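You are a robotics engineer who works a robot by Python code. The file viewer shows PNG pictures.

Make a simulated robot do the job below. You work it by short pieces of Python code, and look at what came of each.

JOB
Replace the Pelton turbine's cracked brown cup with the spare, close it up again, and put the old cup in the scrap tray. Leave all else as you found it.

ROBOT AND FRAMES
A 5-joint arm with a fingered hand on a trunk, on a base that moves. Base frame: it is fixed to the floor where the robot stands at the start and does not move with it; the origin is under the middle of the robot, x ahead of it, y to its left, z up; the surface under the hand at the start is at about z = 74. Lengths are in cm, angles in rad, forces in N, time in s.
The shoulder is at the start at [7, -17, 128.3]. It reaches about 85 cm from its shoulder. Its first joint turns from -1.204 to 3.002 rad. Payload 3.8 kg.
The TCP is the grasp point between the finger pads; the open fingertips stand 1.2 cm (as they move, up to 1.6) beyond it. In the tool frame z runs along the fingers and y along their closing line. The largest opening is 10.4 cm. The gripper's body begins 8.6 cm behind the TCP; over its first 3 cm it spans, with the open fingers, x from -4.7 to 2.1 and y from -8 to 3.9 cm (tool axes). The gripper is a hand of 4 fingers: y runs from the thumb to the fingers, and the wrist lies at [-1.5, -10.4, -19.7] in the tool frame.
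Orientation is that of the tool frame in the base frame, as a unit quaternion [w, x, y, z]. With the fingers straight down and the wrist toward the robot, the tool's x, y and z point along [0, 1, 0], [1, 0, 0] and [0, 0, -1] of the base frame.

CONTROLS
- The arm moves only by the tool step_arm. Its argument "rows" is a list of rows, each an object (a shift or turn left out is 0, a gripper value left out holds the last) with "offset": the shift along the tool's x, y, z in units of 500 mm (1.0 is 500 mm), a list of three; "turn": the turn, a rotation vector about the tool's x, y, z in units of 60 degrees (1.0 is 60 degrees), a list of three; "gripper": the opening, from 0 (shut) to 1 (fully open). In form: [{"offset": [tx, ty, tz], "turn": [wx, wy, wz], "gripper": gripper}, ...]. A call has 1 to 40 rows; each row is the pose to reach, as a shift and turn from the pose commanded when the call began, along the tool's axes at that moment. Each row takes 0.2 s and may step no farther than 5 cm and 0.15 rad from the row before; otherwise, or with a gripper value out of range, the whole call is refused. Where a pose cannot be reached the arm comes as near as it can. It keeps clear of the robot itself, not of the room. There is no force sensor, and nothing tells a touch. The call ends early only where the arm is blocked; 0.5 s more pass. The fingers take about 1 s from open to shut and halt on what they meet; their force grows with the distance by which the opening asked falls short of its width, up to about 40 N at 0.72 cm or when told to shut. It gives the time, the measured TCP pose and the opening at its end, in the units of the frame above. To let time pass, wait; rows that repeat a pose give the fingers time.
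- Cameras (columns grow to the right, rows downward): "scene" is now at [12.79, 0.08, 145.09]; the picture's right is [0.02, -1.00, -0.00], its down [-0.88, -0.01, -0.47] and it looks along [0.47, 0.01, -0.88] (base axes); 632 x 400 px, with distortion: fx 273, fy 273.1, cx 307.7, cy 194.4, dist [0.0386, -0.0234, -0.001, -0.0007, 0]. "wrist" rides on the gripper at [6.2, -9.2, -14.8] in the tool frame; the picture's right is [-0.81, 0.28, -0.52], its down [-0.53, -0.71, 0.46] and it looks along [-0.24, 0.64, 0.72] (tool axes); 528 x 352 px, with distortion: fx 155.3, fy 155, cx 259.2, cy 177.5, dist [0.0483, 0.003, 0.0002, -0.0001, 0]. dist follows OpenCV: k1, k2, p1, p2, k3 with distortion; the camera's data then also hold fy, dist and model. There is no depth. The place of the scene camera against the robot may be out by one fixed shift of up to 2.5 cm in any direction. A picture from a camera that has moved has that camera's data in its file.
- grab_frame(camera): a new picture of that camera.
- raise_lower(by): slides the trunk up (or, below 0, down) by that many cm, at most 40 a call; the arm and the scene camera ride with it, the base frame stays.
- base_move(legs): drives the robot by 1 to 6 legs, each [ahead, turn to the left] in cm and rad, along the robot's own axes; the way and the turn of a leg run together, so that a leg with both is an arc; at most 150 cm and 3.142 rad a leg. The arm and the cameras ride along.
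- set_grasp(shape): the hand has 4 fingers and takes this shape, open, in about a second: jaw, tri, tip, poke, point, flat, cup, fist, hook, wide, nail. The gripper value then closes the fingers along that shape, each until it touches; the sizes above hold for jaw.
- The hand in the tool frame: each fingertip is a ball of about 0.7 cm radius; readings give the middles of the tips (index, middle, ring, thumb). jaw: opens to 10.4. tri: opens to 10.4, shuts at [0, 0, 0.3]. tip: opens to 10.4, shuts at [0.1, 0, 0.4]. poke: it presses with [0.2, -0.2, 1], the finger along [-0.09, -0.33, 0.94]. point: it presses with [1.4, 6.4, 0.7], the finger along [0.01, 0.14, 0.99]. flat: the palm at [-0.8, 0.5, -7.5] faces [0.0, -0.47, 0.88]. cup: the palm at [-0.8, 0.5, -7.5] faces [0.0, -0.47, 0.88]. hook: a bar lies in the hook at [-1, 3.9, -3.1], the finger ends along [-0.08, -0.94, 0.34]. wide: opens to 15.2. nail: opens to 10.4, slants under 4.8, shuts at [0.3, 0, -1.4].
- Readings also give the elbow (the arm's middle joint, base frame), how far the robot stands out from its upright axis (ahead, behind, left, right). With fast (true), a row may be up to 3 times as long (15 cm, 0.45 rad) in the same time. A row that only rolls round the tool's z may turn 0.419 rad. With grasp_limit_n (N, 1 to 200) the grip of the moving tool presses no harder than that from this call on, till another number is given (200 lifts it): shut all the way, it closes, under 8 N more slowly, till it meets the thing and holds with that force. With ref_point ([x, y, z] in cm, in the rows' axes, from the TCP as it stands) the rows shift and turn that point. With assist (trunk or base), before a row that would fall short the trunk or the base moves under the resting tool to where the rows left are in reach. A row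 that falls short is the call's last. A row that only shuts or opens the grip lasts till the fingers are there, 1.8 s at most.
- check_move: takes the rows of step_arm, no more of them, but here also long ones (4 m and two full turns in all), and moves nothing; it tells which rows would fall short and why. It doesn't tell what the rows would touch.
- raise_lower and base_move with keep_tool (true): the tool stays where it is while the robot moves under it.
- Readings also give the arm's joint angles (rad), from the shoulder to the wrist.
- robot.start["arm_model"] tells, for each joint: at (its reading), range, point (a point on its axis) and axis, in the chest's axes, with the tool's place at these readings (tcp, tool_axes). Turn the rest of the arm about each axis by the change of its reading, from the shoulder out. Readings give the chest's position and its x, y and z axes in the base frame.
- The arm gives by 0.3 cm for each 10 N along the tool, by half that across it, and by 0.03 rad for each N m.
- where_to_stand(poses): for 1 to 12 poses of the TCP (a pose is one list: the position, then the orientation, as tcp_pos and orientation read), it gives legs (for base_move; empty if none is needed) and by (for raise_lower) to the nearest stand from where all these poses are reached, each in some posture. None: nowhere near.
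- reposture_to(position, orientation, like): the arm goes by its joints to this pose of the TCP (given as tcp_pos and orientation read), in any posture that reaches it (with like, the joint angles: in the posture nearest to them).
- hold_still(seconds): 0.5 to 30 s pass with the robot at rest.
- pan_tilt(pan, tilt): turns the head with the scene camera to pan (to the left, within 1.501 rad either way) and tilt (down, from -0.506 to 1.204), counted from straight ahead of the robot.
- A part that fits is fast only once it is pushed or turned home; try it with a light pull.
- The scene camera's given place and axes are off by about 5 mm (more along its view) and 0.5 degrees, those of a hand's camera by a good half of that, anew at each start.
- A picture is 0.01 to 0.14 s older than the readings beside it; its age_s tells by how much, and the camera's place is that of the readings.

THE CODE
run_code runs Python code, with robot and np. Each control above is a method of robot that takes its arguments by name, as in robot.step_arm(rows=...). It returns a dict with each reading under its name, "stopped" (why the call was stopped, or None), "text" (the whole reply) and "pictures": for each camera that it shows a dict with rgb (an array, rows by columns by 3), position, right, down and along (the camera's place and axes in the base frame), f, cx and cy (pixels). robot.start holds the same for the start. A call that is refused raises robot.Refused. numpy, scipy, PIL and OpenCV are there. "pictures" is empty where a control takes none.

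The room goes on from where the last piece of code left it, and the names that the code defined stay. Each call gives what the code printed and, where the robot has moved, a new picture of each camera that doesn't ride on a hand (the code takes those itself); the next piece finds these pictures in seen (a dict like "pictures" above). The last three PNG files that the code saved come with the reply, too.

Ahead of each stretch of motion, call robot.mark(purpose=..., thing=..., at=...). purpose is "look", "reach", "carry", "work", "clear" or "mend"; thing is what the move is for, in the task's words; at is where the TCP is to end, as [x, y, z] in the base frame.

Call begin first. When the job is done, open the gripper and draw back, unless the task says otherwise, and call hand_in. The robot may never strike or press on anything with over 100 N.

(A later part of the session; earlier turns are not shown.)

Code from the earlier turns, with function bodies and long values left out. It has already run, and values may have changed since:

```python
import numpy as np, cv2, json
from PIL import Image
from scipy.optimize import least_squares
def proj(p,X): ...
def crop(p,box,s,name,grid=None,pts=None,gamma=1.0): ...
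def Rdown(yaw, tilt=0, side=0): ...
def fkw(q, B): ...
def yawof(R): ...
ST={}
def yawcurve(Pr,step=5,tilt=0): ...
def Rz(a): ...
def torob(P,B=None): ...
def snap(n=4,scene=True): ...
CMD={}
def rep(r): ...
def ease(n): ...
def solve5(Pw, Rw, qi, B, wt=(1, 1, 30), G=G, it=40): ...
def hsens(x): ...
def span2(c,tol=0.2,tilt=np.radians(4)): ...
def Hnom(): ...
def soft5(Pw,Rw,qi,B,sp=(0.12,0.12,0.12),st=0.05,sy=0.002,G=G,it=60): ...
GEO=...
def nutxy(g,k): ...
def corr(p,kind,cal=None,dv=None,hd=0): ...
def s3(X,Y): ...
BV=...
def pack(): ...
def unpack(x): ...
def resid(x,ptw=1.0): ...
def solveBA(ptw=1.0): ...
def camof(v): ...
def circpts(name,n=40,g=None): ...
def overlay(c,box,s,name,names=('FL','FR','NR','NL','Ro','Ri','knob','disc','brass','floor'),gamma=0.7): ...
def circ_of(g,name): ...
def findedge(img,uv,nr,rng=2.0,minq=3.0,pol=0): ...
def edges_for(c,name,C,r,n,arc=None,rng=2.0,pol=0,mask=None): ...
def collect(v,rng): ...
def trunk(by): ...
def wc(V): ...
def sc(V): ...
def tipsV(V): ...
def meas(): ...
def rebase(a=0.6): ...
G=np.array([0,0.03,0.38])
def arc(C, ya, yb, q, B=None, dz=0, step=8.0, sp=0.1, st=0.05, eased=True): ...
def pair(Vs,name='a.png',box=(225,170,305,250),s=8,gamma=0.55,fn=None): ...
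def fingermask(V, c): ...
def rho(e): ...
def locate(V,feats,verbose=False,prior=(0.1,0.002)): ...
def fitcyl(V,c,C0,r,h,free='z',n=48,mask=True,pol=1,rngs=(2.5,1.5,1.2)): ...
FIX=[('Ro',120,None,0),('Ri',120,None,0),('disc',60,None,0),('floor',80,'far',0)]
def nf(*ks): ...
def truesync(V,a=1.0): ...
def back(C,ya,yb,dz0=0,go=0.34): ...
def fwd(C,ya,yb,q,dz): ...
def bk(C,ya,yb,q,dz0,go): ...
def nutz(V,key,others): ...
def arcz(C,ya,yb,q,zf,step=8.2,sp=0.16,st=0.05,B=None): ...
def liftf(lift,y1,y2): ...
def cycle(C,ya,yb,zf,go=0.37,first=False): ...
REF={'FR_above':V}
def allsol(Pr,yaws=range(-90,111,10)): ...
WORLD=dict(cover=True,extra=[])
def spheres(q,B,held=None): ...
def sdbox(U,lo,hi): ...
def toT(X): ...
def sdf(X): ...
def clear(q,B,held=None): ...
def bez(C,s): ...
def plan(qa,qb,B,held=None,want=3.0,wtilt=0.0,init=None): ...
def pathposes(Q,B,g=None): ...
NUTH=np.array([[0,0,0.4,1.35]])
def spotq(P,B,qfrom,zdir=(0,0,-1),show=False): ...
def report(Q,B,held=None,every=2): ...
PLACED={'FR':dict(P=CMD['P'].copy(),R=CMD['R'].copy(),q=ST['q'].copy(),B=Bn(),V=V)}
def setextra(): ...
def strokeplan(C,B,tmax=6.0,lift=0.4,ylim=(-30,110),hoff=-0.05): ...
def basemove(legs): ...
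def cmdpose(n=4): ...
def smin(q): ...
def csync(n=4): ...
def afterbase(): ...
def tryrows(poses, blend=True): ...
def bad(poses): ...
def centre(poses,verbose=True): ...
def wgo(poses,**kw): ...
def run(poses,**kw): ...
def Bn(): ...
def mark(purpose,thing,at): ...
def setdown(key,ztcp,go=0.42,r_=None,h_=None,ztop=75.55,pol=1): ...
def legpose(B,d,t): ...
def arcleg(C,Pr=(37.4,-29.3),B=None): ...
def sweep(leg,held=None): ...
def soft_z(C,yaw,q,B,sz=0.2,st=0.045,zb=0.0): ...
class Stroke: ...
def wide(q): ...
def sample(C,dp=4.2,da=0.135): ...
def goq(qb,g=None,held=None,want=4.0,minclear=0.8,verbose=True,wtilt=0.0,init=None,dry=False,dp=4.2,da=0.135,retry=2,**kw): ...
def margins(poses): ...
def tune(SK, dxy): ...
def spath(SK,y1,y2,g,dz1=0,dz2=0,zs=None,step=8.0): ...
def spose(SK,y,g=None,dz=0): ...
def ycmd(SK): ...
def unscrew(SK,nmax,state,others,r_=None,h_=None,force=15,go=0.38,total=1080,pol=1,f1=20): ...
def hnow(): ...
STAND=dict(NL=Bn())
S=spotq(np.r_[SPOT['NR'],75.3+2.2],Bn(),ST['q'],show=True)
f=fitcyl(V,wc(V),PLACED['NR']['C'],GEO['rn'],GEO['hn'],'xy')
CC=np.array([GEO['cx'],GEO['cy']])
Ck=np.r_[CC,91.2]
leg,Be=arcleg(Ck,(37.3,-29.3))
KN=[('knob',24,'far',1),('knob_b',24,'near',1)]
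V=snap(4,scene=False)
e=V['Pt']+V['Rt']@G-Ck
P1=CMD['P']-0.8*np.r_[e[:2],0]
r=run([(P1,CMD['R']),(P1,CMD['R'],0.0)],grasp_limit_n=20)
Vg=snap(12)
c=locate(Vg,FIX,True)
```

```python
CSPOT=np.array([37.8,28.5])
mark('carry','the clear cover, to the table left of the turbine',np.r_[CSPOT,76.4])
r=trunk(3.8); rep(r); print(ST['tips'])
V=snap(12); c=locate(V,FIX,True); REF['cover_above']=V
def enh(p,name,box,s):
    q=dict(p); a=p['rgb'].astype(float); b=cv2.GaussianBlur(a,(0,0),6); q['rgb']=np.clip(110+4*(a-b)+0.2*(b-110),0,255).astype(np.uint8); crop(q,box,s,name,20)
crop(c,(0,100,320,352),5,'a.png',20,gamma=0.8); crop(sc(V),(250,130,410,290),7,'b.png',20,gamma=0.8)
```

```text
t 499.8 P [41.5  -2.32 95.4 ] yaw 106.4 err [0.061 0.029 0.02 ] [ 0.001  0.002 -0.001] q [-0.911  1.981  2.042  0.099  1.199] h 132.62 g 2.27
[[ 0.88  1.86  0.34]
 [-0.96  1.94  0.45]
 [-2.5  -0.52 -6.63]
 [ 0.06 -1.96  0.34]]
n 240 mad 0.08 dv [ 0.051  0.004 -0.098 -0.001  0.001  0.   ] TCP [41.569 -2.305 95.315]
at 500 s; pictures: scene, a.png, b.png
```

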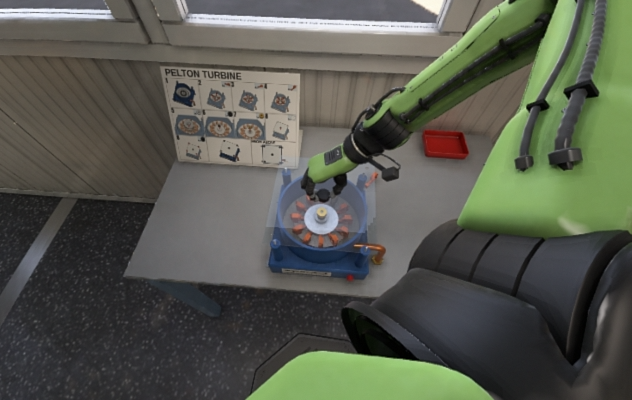

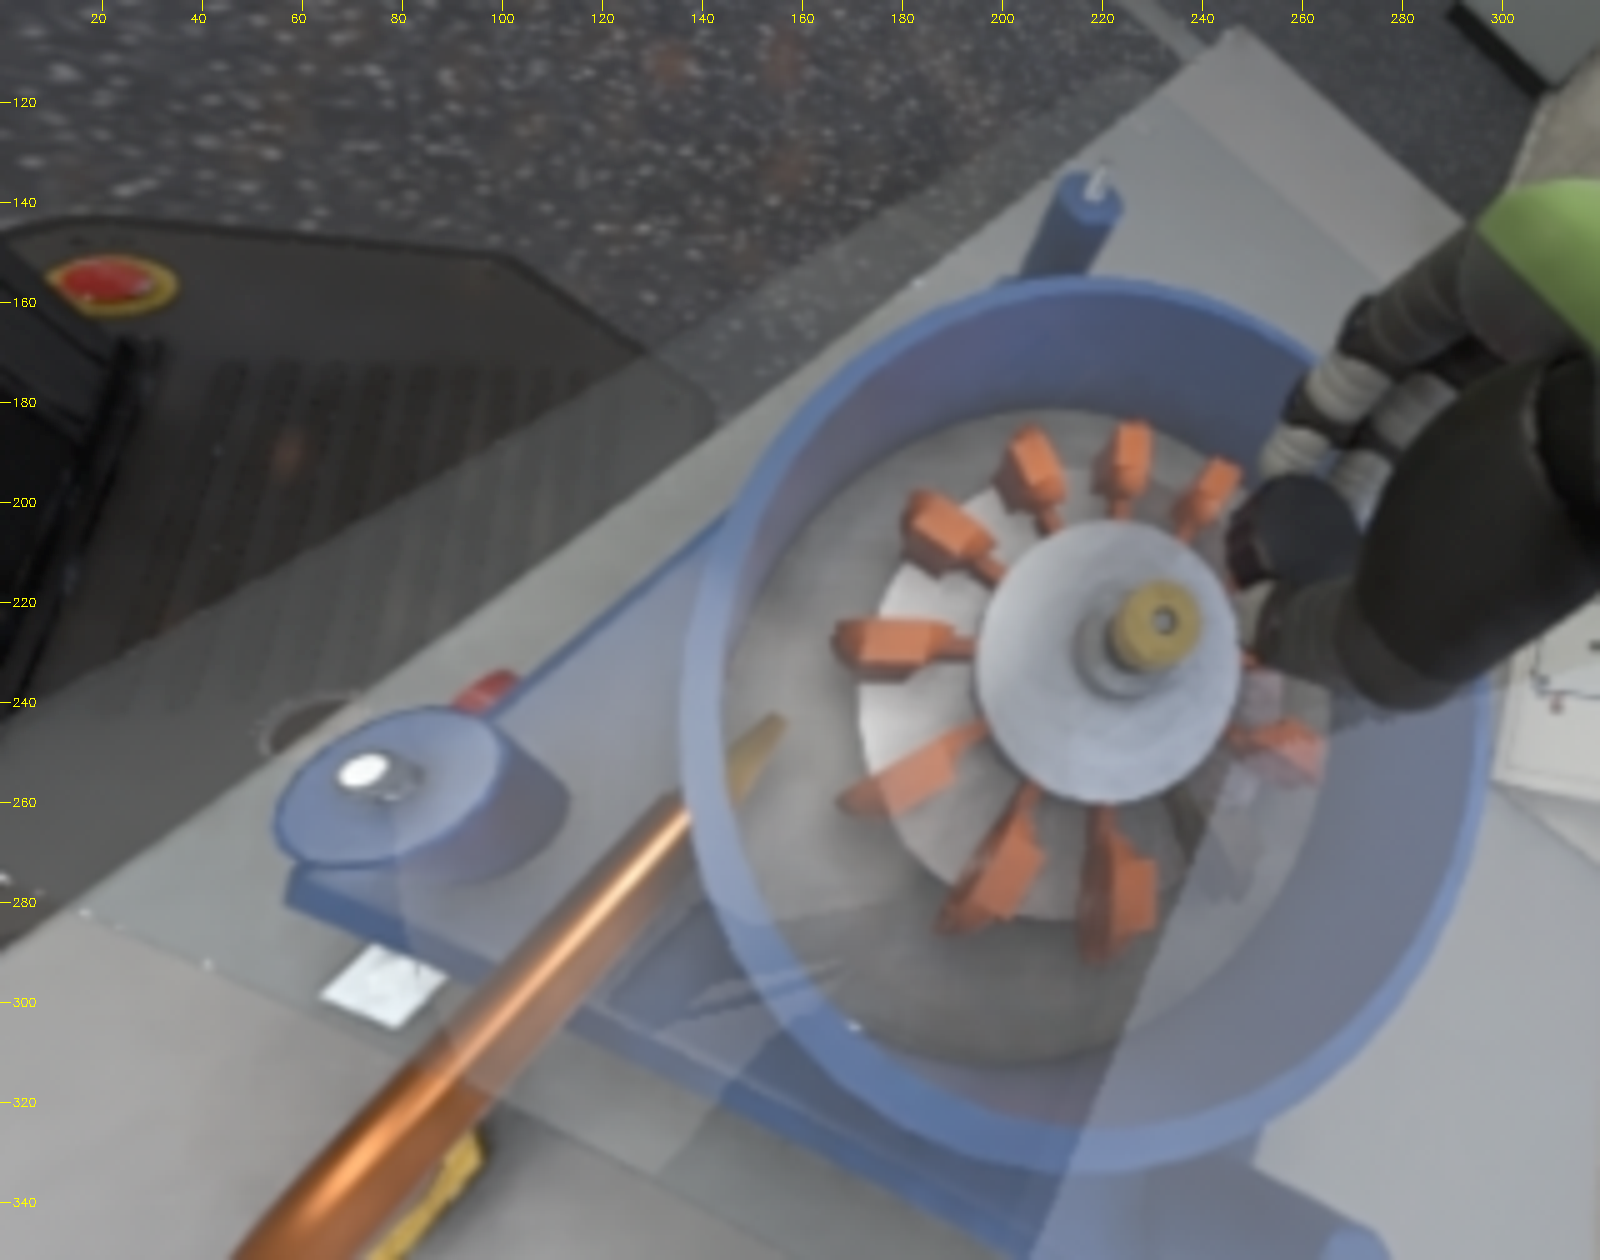

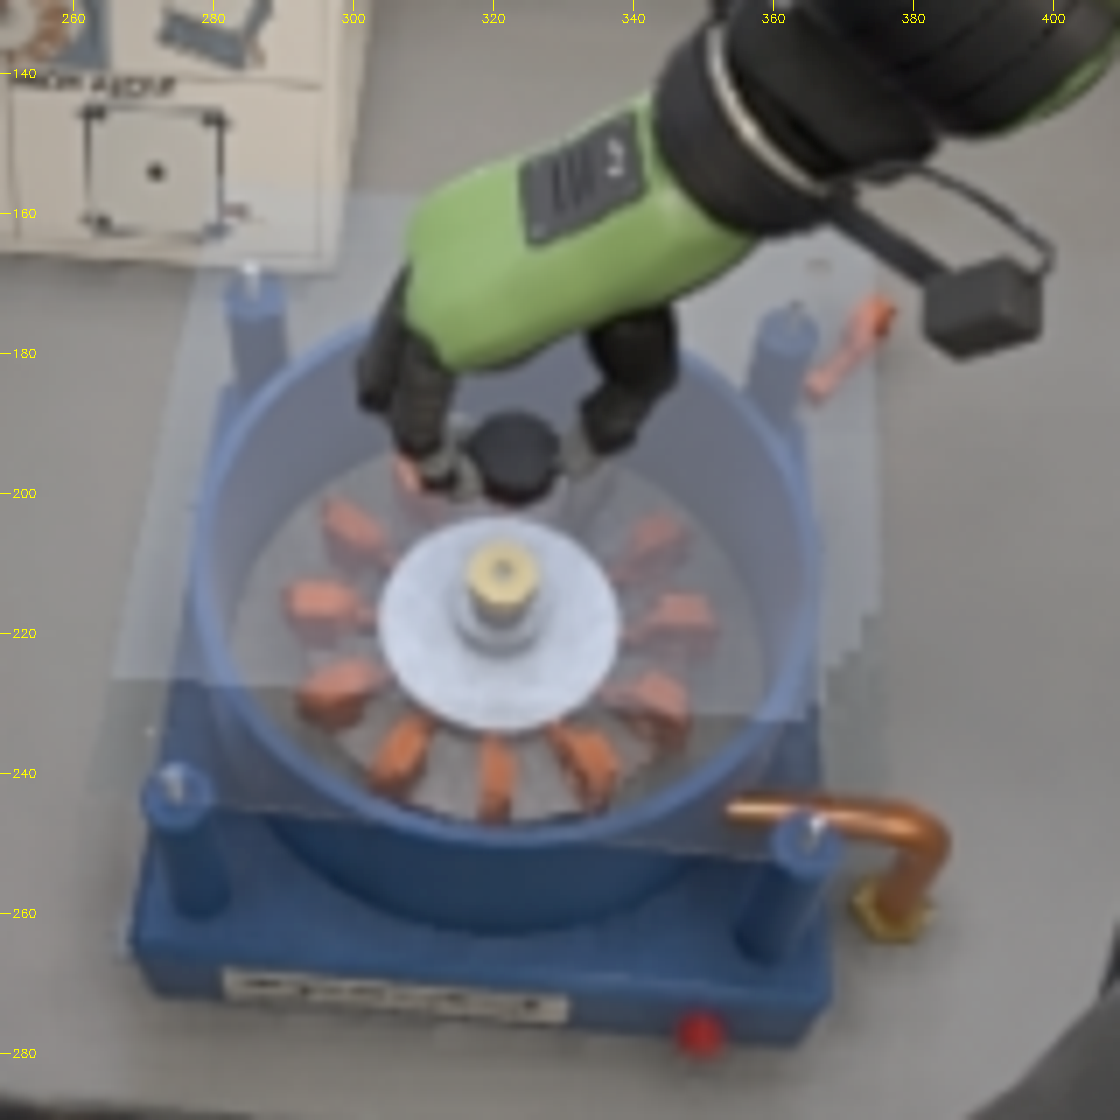

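```python
Rg=REF['cover_grip']['Rt']; Pg=REF['cover_grip']['Pt']
cp=np.array([[u,v,89.5] for u in np.linspace(-12.3,12.3,7) for v in np.linspace(-12.3,12.3,7) if max(abs(u),abs(v))>12])
cw=cp@Rz(GEO['ang']).T+[GEO['cx'],GEO['cy'],0]; COVH=np.c_[(cw-Pg)@Rg,np.full(len(cw),0.3)]
WORLD['cover']=False
leg,Be=arcleg(CSPOT,torob(CMD['P'],Bn())[:2]); print(leg,Be,np.degrees(Be[2]),sweep(leg,COVH))
turn=np.degrees(leg[1]); cv=dict(yawcurve(torob(np.r_[CSPOT,91.58],Be))); yq=int(5*round((55-turn)/5)); print(yq,cv[yq])
Bl=Be.copy(); Bl[3]=cv[yq][5]-91.58+76.4; cl=clear(cv[yq][:5],Bl,COVH); print(Bl,cl.round(1))
print(spheres(cv[yq][:5],Bl)[0].round(0))
for s in np.linspace(0,1,6):
    b=legpose(Bn(),leg[0]*s,leg[1]*s); print(b[:2].round(1),toT(np.r_[b[:2],0][None]).round(1),fkw(ST['q'],b)[0].round(1))
```

```text
[13.366854306967554, 0.44754626339866194] [  0.958  -1.587   1.346 132.65 ] 77.09813811864207 1.6282978644768036
30 [ -0.888   1.889   2.195  -0.302   1.473 128.875]
[  0.958  -1.587   1.346 113.695] [ 1.1  1.1  1.1  3.8  3.8  6.3  3.6  6.2  5.6  8.3 10.7  6.8  6.6  7.6 -0.1 -0.1 -0.1 -0.2 -0.2 -0.2 -0.2 -0.1 -0.2 -0.1 -0.2 -0.1 -0.2 -0.1 -0.2 -0.1 -0.2
 -0.1 -0.1 -0.1 -0.2 -0.2 -0.2 -0.2 17.8 14.8  9.9  6.6]
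[[ 36.  31.  76.]
 [ 38.  31.  76.]
 [ 39.  26.  76.]
 [ 36.  32.  79.]
 [ 38.  32.  79.]
 [ 37.  32.  82.]
 [ 39.  25.  79.]
 [ 39.  24.  83.]
 [ 40.  30.  82.]
 [ 39.  28.  86.]
 [ 41.  24.  89.]
 [ 42.  19.  96.]
 [ 34.  18.  91.]
 [ 38.  19.  93.]
 [ 53.   4. 118.]
 [ 50.   8. 113.]
 [ 48.  12. 107.]
 [ 45.  15. 102.]]
[ -4.8 -13.5] [[-47.5  -3.5   0. ]] [41.3 -2.5 95.4]
[ -3.2 -11.4] [[-45.6  -1.6   0. ]] [41.7  3.7 95.4]
[-1.9 -9.1] [[-43.8   0.5   0. ]] [41.6 10.  95.4]
[-0.7 -6.7] [[-42.3   2.6   0. ]] [40.9 16.2 95.4]
[ 0.2 -4.2] [[-40.9   5.    0. ]] [39.6 22.3 95.4]
[ 1.  -1.6] [[-39.8   7.4   0. ]] [37.8 28.3 95.4]
at 500 s; pictures: none, as the robot has not moved
```

```python
def levelpath(xy1,yaw1,n=None,g=None,Rrel=None,sz=5):
    # upright tool from the present command to (xy1, world yaw1); height follows the arm's surface
    B=Bn(); P0=CMD['P'].copy(); y0=yawof(CMD['R']); dy=(yaw1-y0+np.pi)%(2*np.pi)-np.pi; q=ST['q']; out=[]
    n=n or max(2,int(np.ceil(max(abs(dy)/0.085,np.linalg.norm(np.array(xy1)-P0[:2])/1.3))))
    for s in ease(n):
        xy=P0[:2]+(np.array(xy1)-P0[:2])*s; Rw=Rdown(y0+dy*s)
        if Rrel is not None: Rw=Rw@Rrel
        q,P,R,e=soft5(np.r_[xy,P0[2]],Rw,q,B,sp=(0.01,0.01,sz),st=0.004,G=np.zeros(3)); out.append((P,R) if g is None else (P,R,g))
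    return out,q
yaw_cover=yawof(CMD['R'])
basemove([leg]); print(CMD['P'],ST['tips'][[0,1,3]]); STAND['cover']=Bn()
ps,q=levelpath(CMD['P'][:2],yaw_cover); print(ps[-1][0],len(ps)); ps=centre(ps)
if ps:
    r=wgo(ps); rep(r)
    V=snap(6); crop(wc(V),(0,0,528,352),3,'a.png',20,gamma=0.8); crop(sc(V),(200,100,420,300),6,'b.png',20,gamma=0.8)
    Bl=Bn(); print([round(clear(ST['q'],Bl-[0,0,0,d],COVH).min(),1) for d in (0,4,8,12,16,17.5)])
```

```text
base [  1.12   -1.76    1.349 132.66 ] 77.32017549821188
[37.685 28.482 95.469] [[ 0.81  1.84  0.39]
 [-0.96  1.94  0.45]
 [-0.15 -1.98  0.28]]
[37.685 28.482 95.31 ] 6
centre [0. 0. 0. 0. 0. 0.] width [5 5 5 5 5 5]
t 503.8 P [37.75 28.48 95.41] yaw 106.9 err [ 0.065 -0.002  0.1  ] [-0.     0.002  0.007] q [-0.89   1.874  2.199 -0.311  1.466] h 132.77 g 2.26
[np.float64(6.9), np.float64(6.7), np.float64(6.7), np.float64(5.5), np.float64(2.6), np.float64(1.1)]
at 504 s; pictures: scene, a.png, b.png
```

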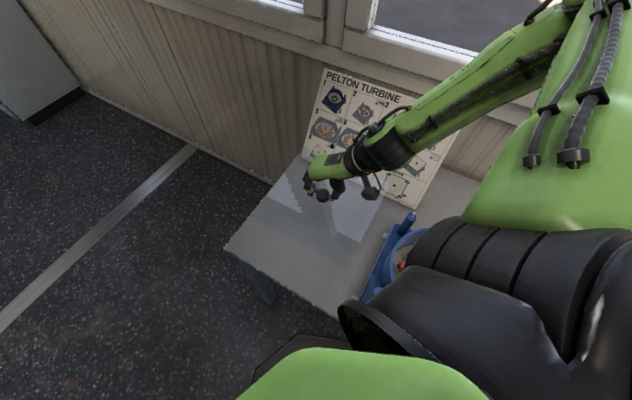

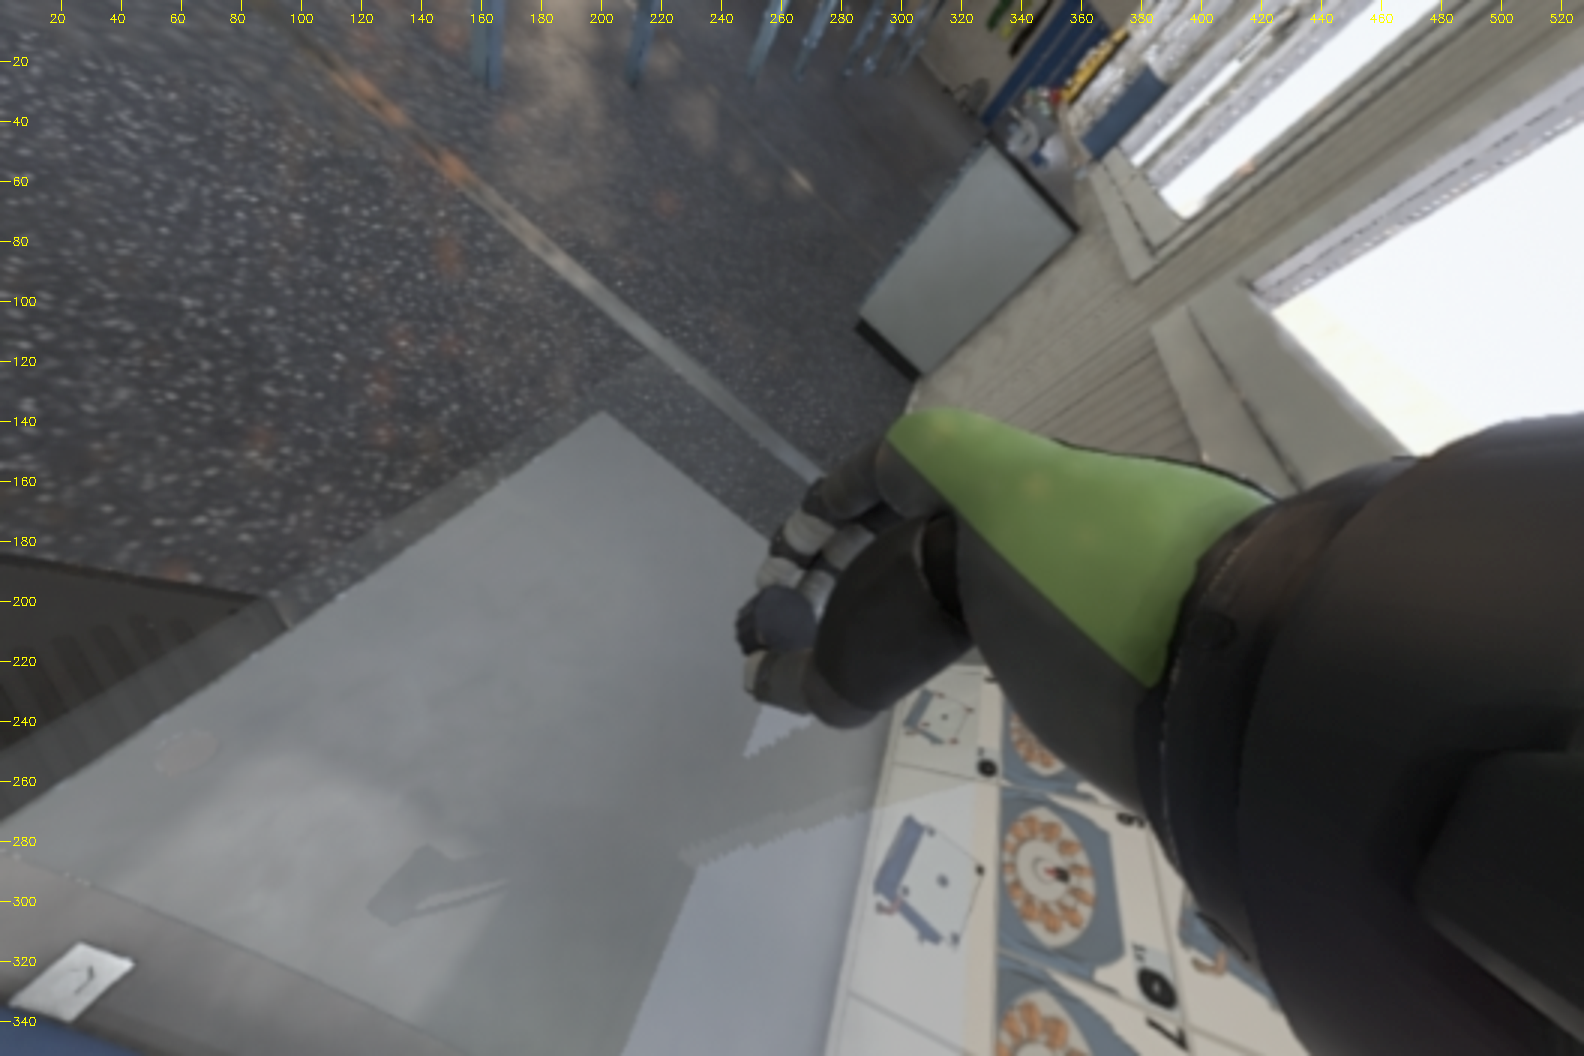

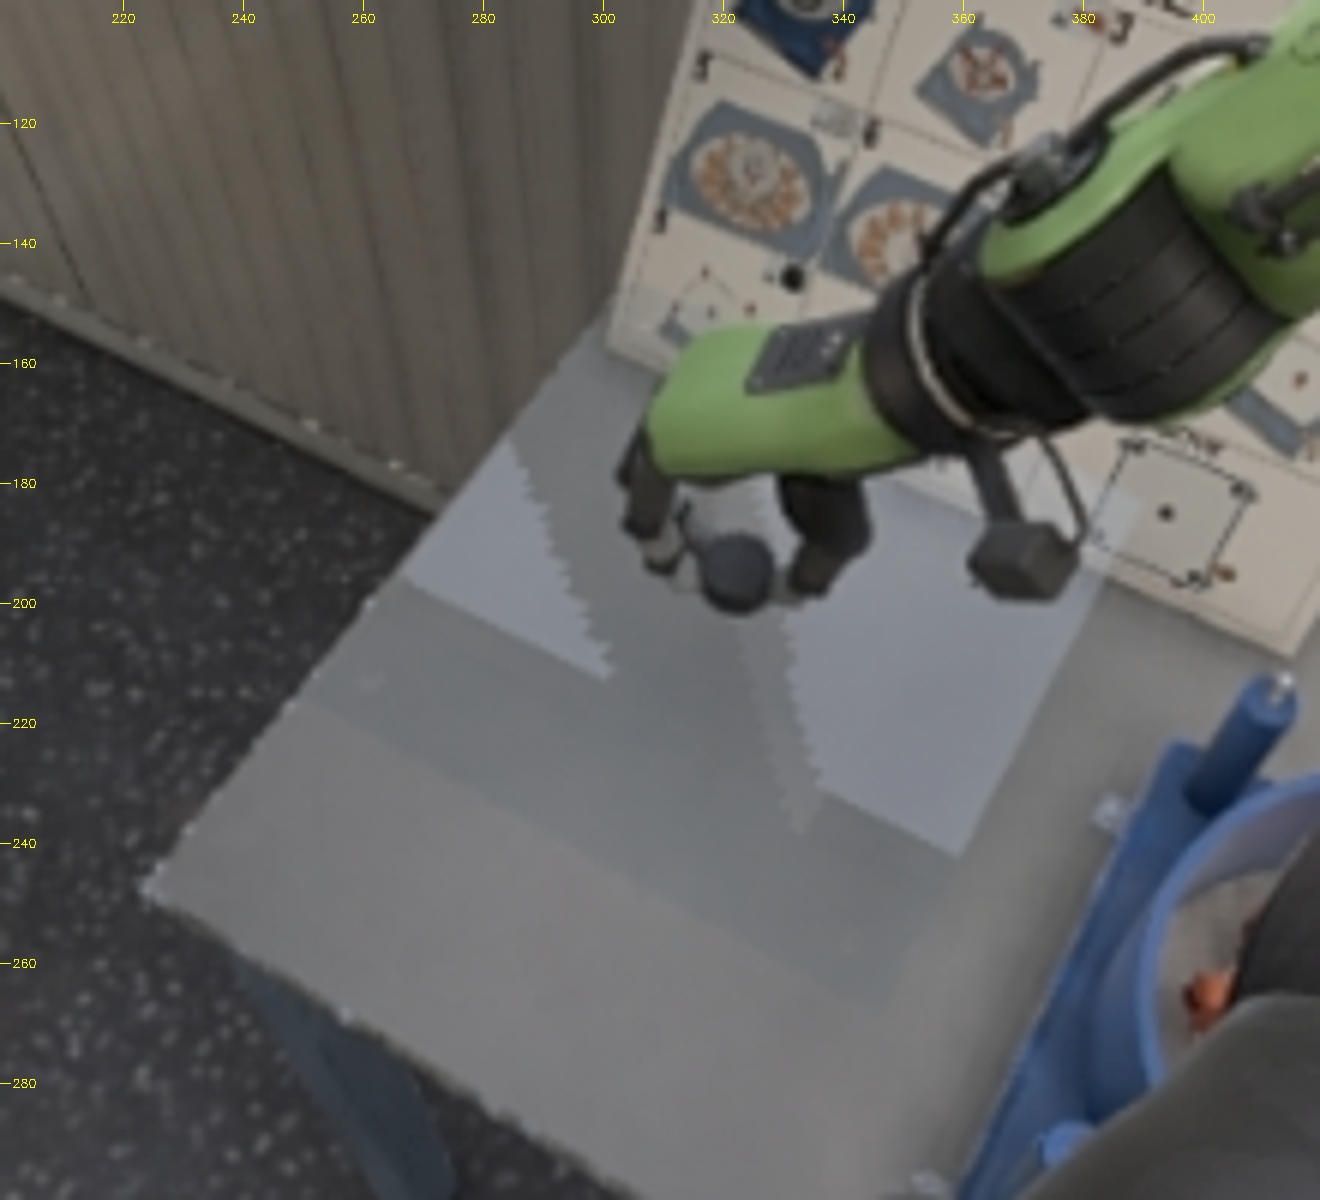

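```python
r=trunk(76.42-meas()[0][2]); rep(r); print(ST['tips'][[0,1,3]])
Vb=snap(8); REF['cover_table_held']=Vb
crop(wc(Vb),(0,100,320,352),5,'a.png',20,gamma=0.8)
```

```text
t 506.4 P [37.73 28.59 76.44] yaw 106.6 err [0.045 0.108 0.082] [-0.     0.     0.001] q [-0.89   1.881  2.204 -0.321  1.477] h 113.83 g 2.28
[[ 0.82  1.82  0.42]
 [-0.92  1.82  0.36]
 [-0.15 -1.98  0.28]]
at 506 s; pictures: scene, a.png
```

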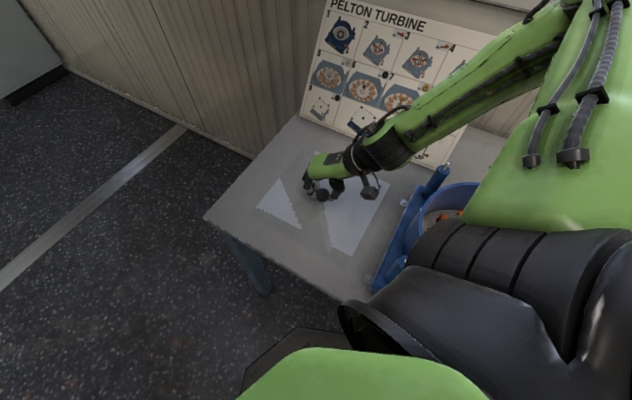

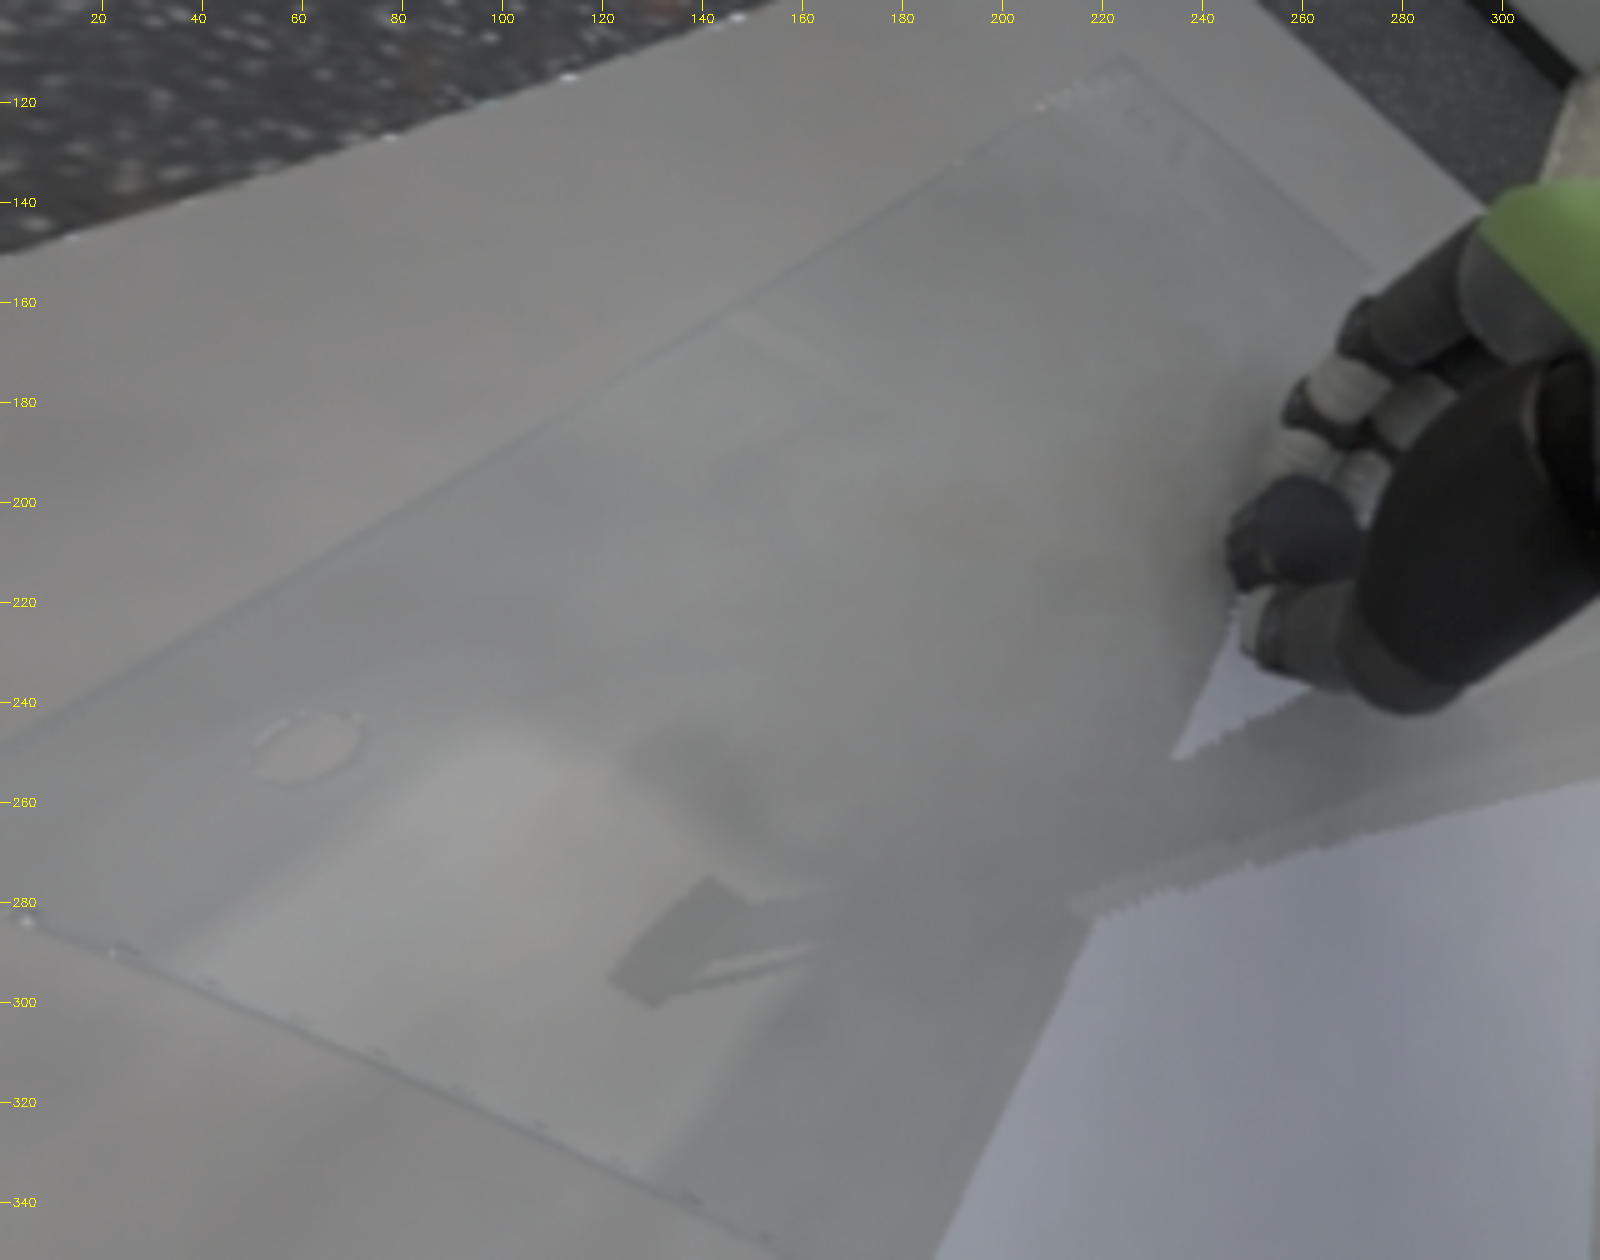

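```python
mark('clear','the clear cover',CMD['P']+[0,0,16])
r=wgo([(CMD['P'],CMD['R'],0.5)]); rep(r)
V=snap(8); REF['cover_table_free']=V
f=fitcyl(V,wc(V),np.r_[ST['P'][:2],76.73],GEO['rk'],GEO['hk'],'xy'); print(f)
PLACED['cover']=dict(P=CMD['P'].copy(),R=CMD['R'].copy(),q=ST['q'].copy(),B=Bn(),V=V,C=f[0],rad=1.6); setextra()
crop(wc(V),(0,100,320,352),5,'a.png',20,gamma=0.8)
# brass nut size from the pictures taken so far
Cb=np.r_[CC,86.8]
leg,Be=arcleg(Cb,(37.3,-29.3)); SKb=Stroke(Cb,Be,tmax=6.8,ylim=(-24,100)); print(leg,Be,SKb)
```

```text
t 508.2 P [37.69 28.48 76.3 ] yaw 106.6 err [ 0.005 -0.002 -0.058] [-0.     0.     0.001] q [-0.89   1.881  2.204 -0.321  1.477] h 113.79 g 5.19
(array([37.667, 28.64 , 76.73 ]), 25, np.float64(0.29))
[-13.22923642976806, -0.44711806586125846] [ -4.668 -13.411   0.903 113.75 ] h 124.69 hump 124.89 at 40, yaw -12..100 -12:0.03/2.6 0:0.11/5.1 12:0.19/4.2 24:0.08/0.9 36:-0.17/0.9 48:-0.08/0.6 60:0.13/1.7 72:0.23/4.2 84:0.24/5.9 96:0.20/6.3
at 508 s; pictures: scene, a.png
```

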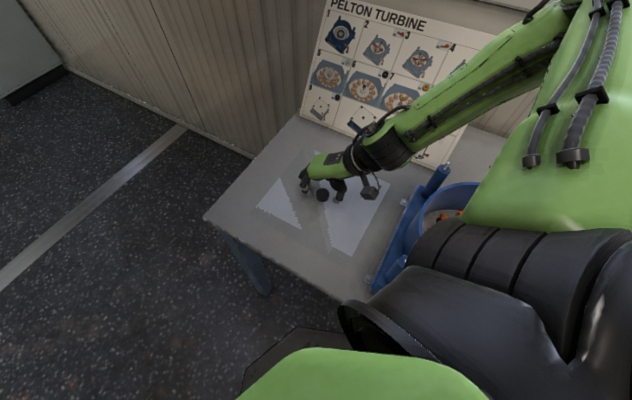

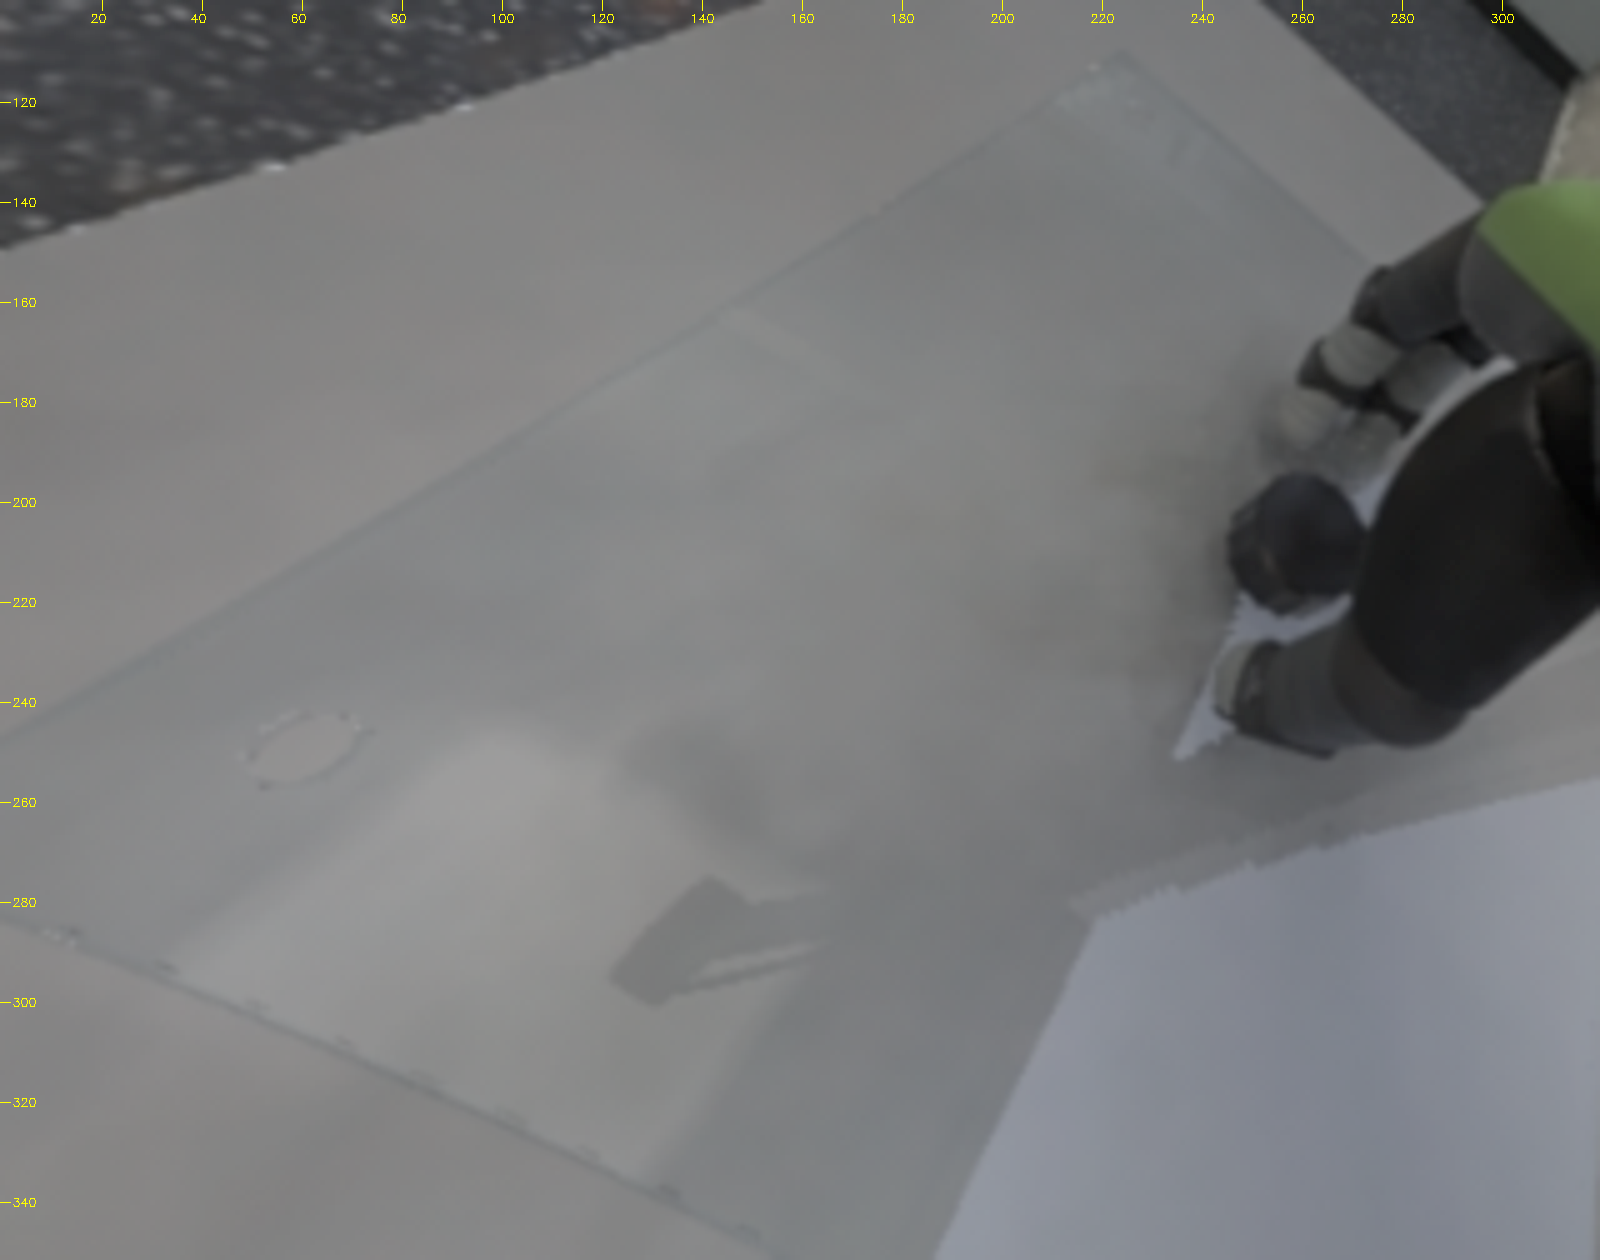

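```python
r=trunk(17.3); rep(r)
mark('reach','brass nut on the shaft',Cb+[0,0,0.38])
print(sweep(leg))
if sweep(leg)>1:
    basemove([leg]); print(torob(Cb,Bn()))
    V=snap(10); c=locate(V,FIX,True); REF['open1']=V
    crop(c,(130,130,330,330),7,'a.png',10,gamma=0.8); crop(sc(V),(270,170,380,270),10,'b.png',10,gamma=0.8)
```

```text
t 510.8 P [37.68 28.39 93.55] yaw 106.6 err [-0.005 -0.092 -0.108] [-0.     0.     0.001] q [-0.892  1.878  2.203 -0.319  1.475] h 130.95 g 5.19
3.004862985452988
base [ -4.56  -13.36    0.905 130.9  ] 51.8591853773774
[ 37.218 -29.323  86.8  ]
n 225 mad 0.1 dv [-0.006 -0.1   -0.072  0.002  0.001  0.   ] TCP [41.433 -2.287 93.484]
at 513 s; pictures: scene, a.png, b.png
```

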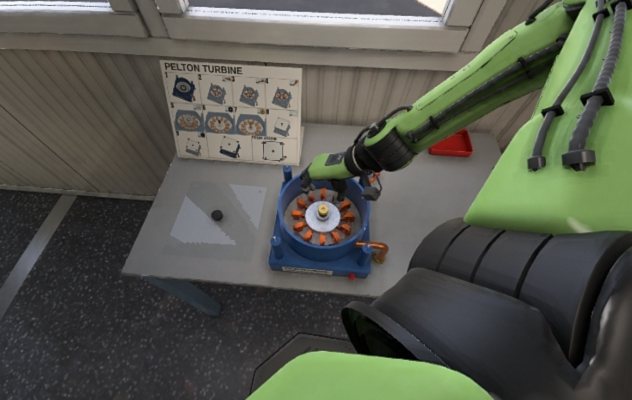

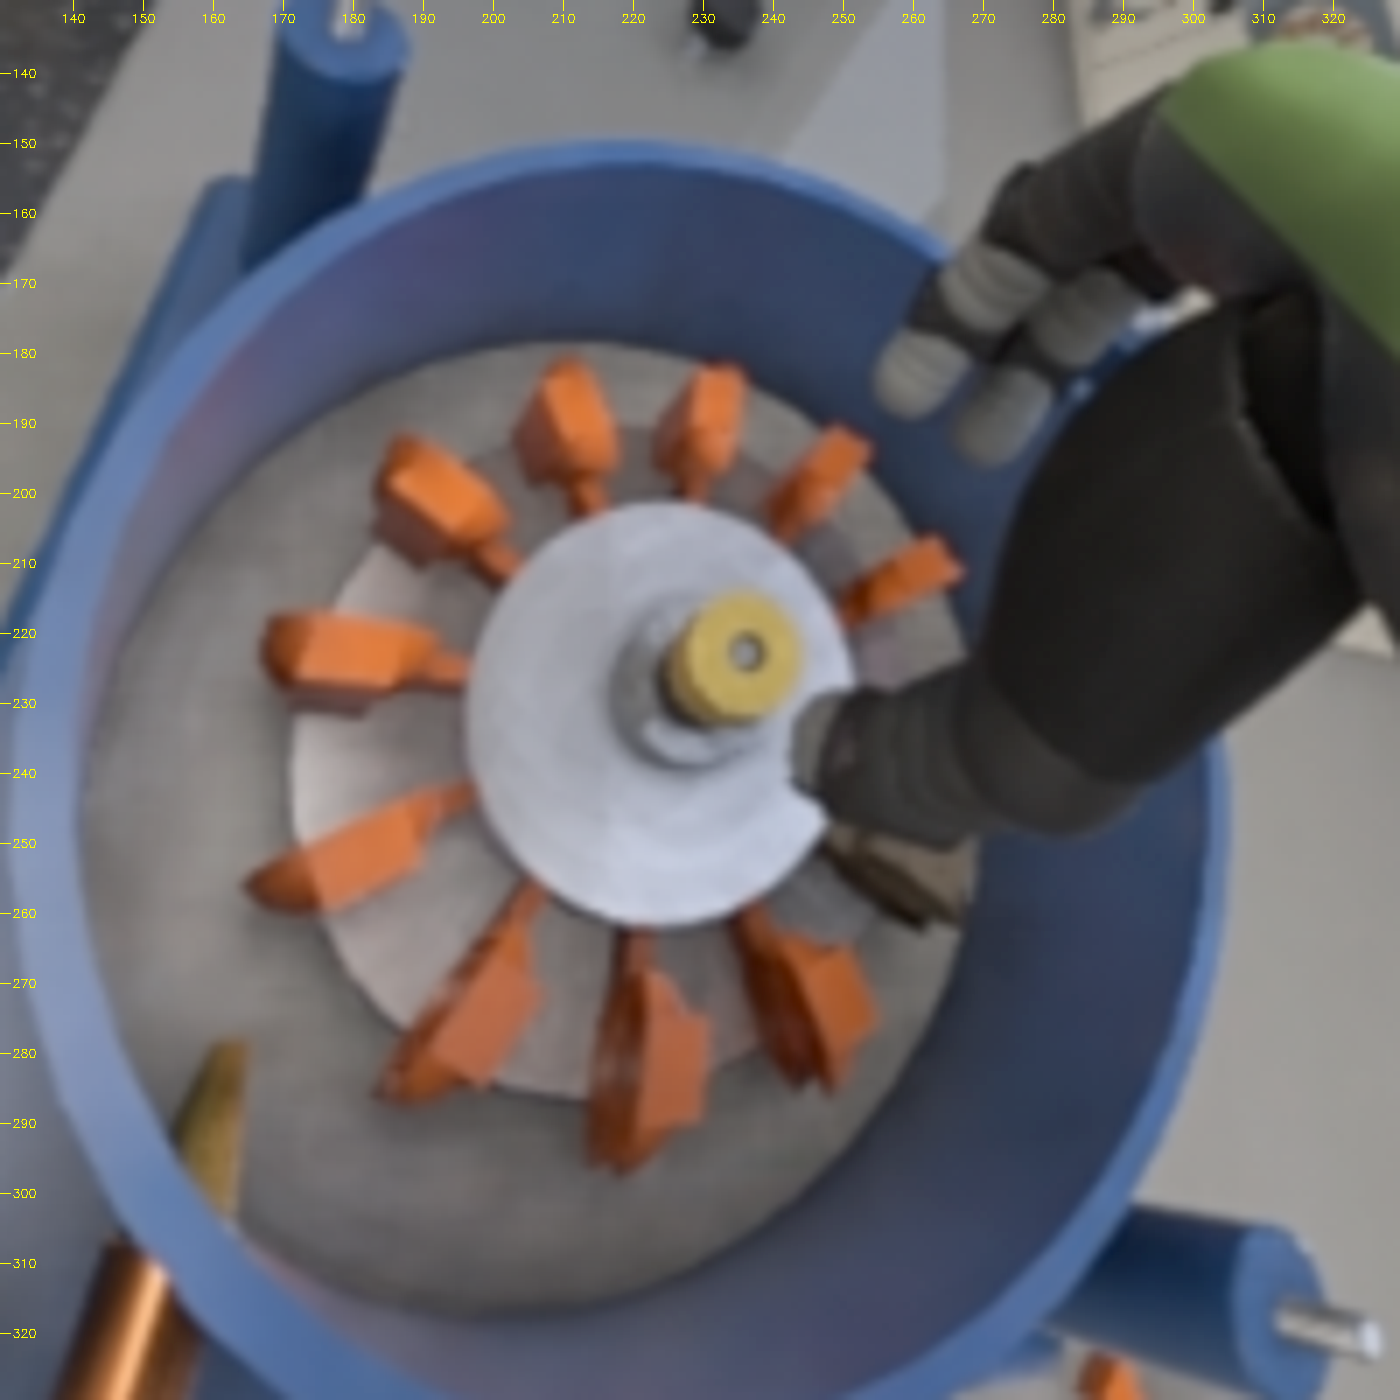

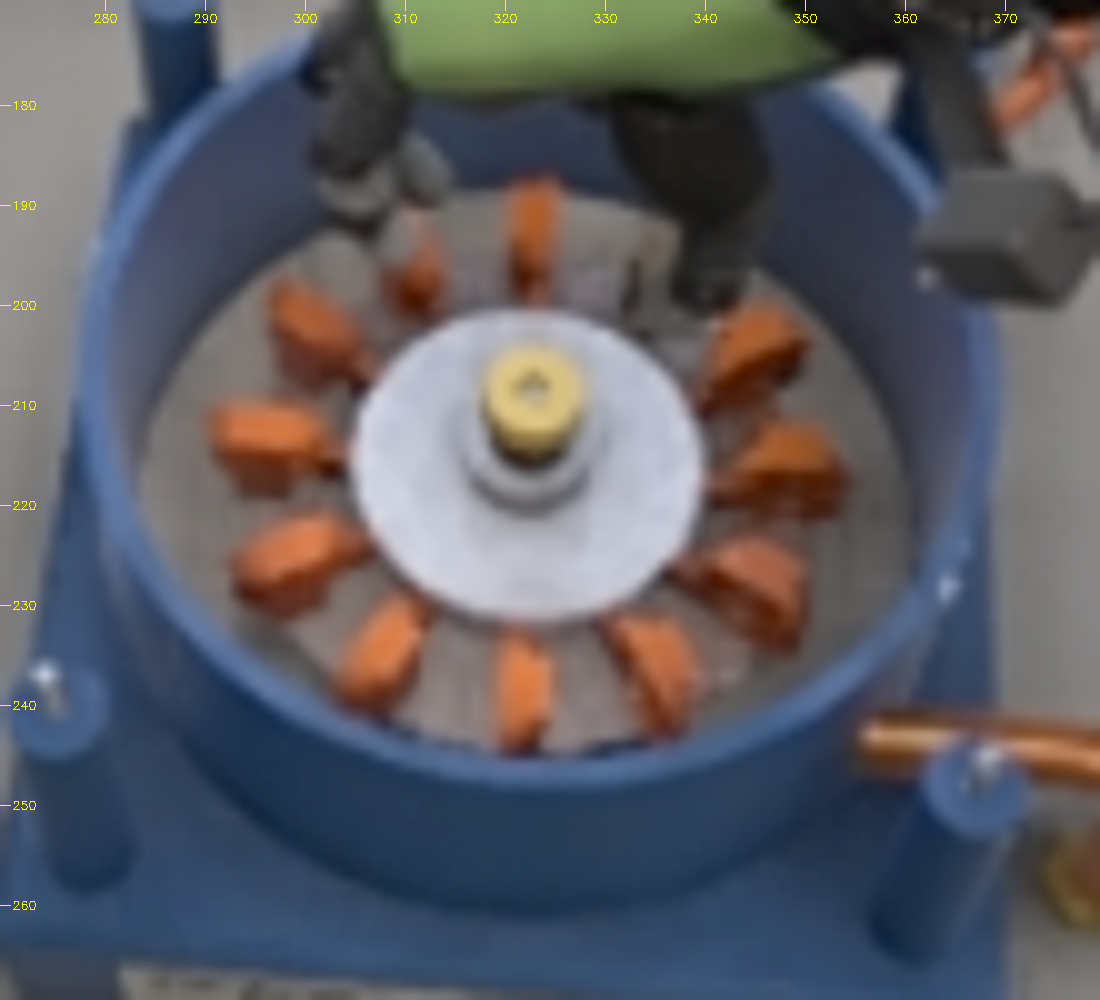

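```python
cams=[camof(BV[1]),camof(BV[4]),camof(BV[5]),REF['open1']['c'],REF['cover_above']['c']]
def fitcirc(z0,r0,arc_,pol,cams=cams,rng=1.3,fixr=False):
    x=np.array([z0,r0])
    for it in range(3):
        E=[]
        for c in cams:
            e=edges_for(c,'',np.r_[CC,x[0]],x[1],36,arc_,rng,pol)
            if e is not None and len(e[0]): E.append((c,)+e)
        def f(y): return np.concatenate([rho(((proj(c,np.r_[CC,y[0]]+y[1]*np.c_[np.cos(th),np.sin(th),0*th])-uv)*nr).sum(1)/0.3) for c,th,uv,nr in E]+[[(y[1]-r0)*(300 if fixr else 1)]])
        s=least_squares(f,x); x=s.x
    return x.round(2),len(s.fun),np.median(np.abs(s.fun)).round(2)
print('brass top far',fitcirc(87.28,1.25,'far',0))
print('brass bottom near',fitcirc(86.2,1.25,'near',-1,fixr=True))
print('spacer bottom near',fitcirc(84.8,1.1,'near',1))
print('boss bottom near',fitcirc(83.55,1.65,'near',1))
def ring(z,r,n=20): th=np.linspace(0,2*np.pi,n,endpoint=False); return np.r_[CC,z]+r*np.c_[np.cos(th),np.sin(th),0*th]
T=[]
for c in cams[:4]:
    u,v=proj(c,np.r_[CC,85.5])[0].round().astype(int)
    crop(c,(u-20,v-22,u+20,v+22),10,'_t.png',10,gamma=0.8); a=np.array(Image.open('_t.png'))
    crop(c,(u-20,v-22,u+20,v+22),10,'_t.png',10,pts=proj(c,np.vstack([ring(87.28,1.25),ring(86.2,1.25),ring(84.8,1.1),ring(84.8,1.65),ring(83.55,1.65)])),gamma=0.8); T.append(np.vstack([a,np.array(Image.open('_t.png'))]))
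Image.fromarray(np.hstack(T)).save('a.png'); import os; os.remove('_t.png')
```

```text
brass top far (array([87.35,  1.22]), 80, np.float64(0.48))
brass bottom near (array([86.21,  1.25]), 44, np.float64(0.32))
spacer bottom near (array([84.77,  1.09]), 76, np.float64(0.25))
boss bottom near (array([83.51,  1.71]), 75, np.float64(0.46))
at 513 s; pictures: a.png
```

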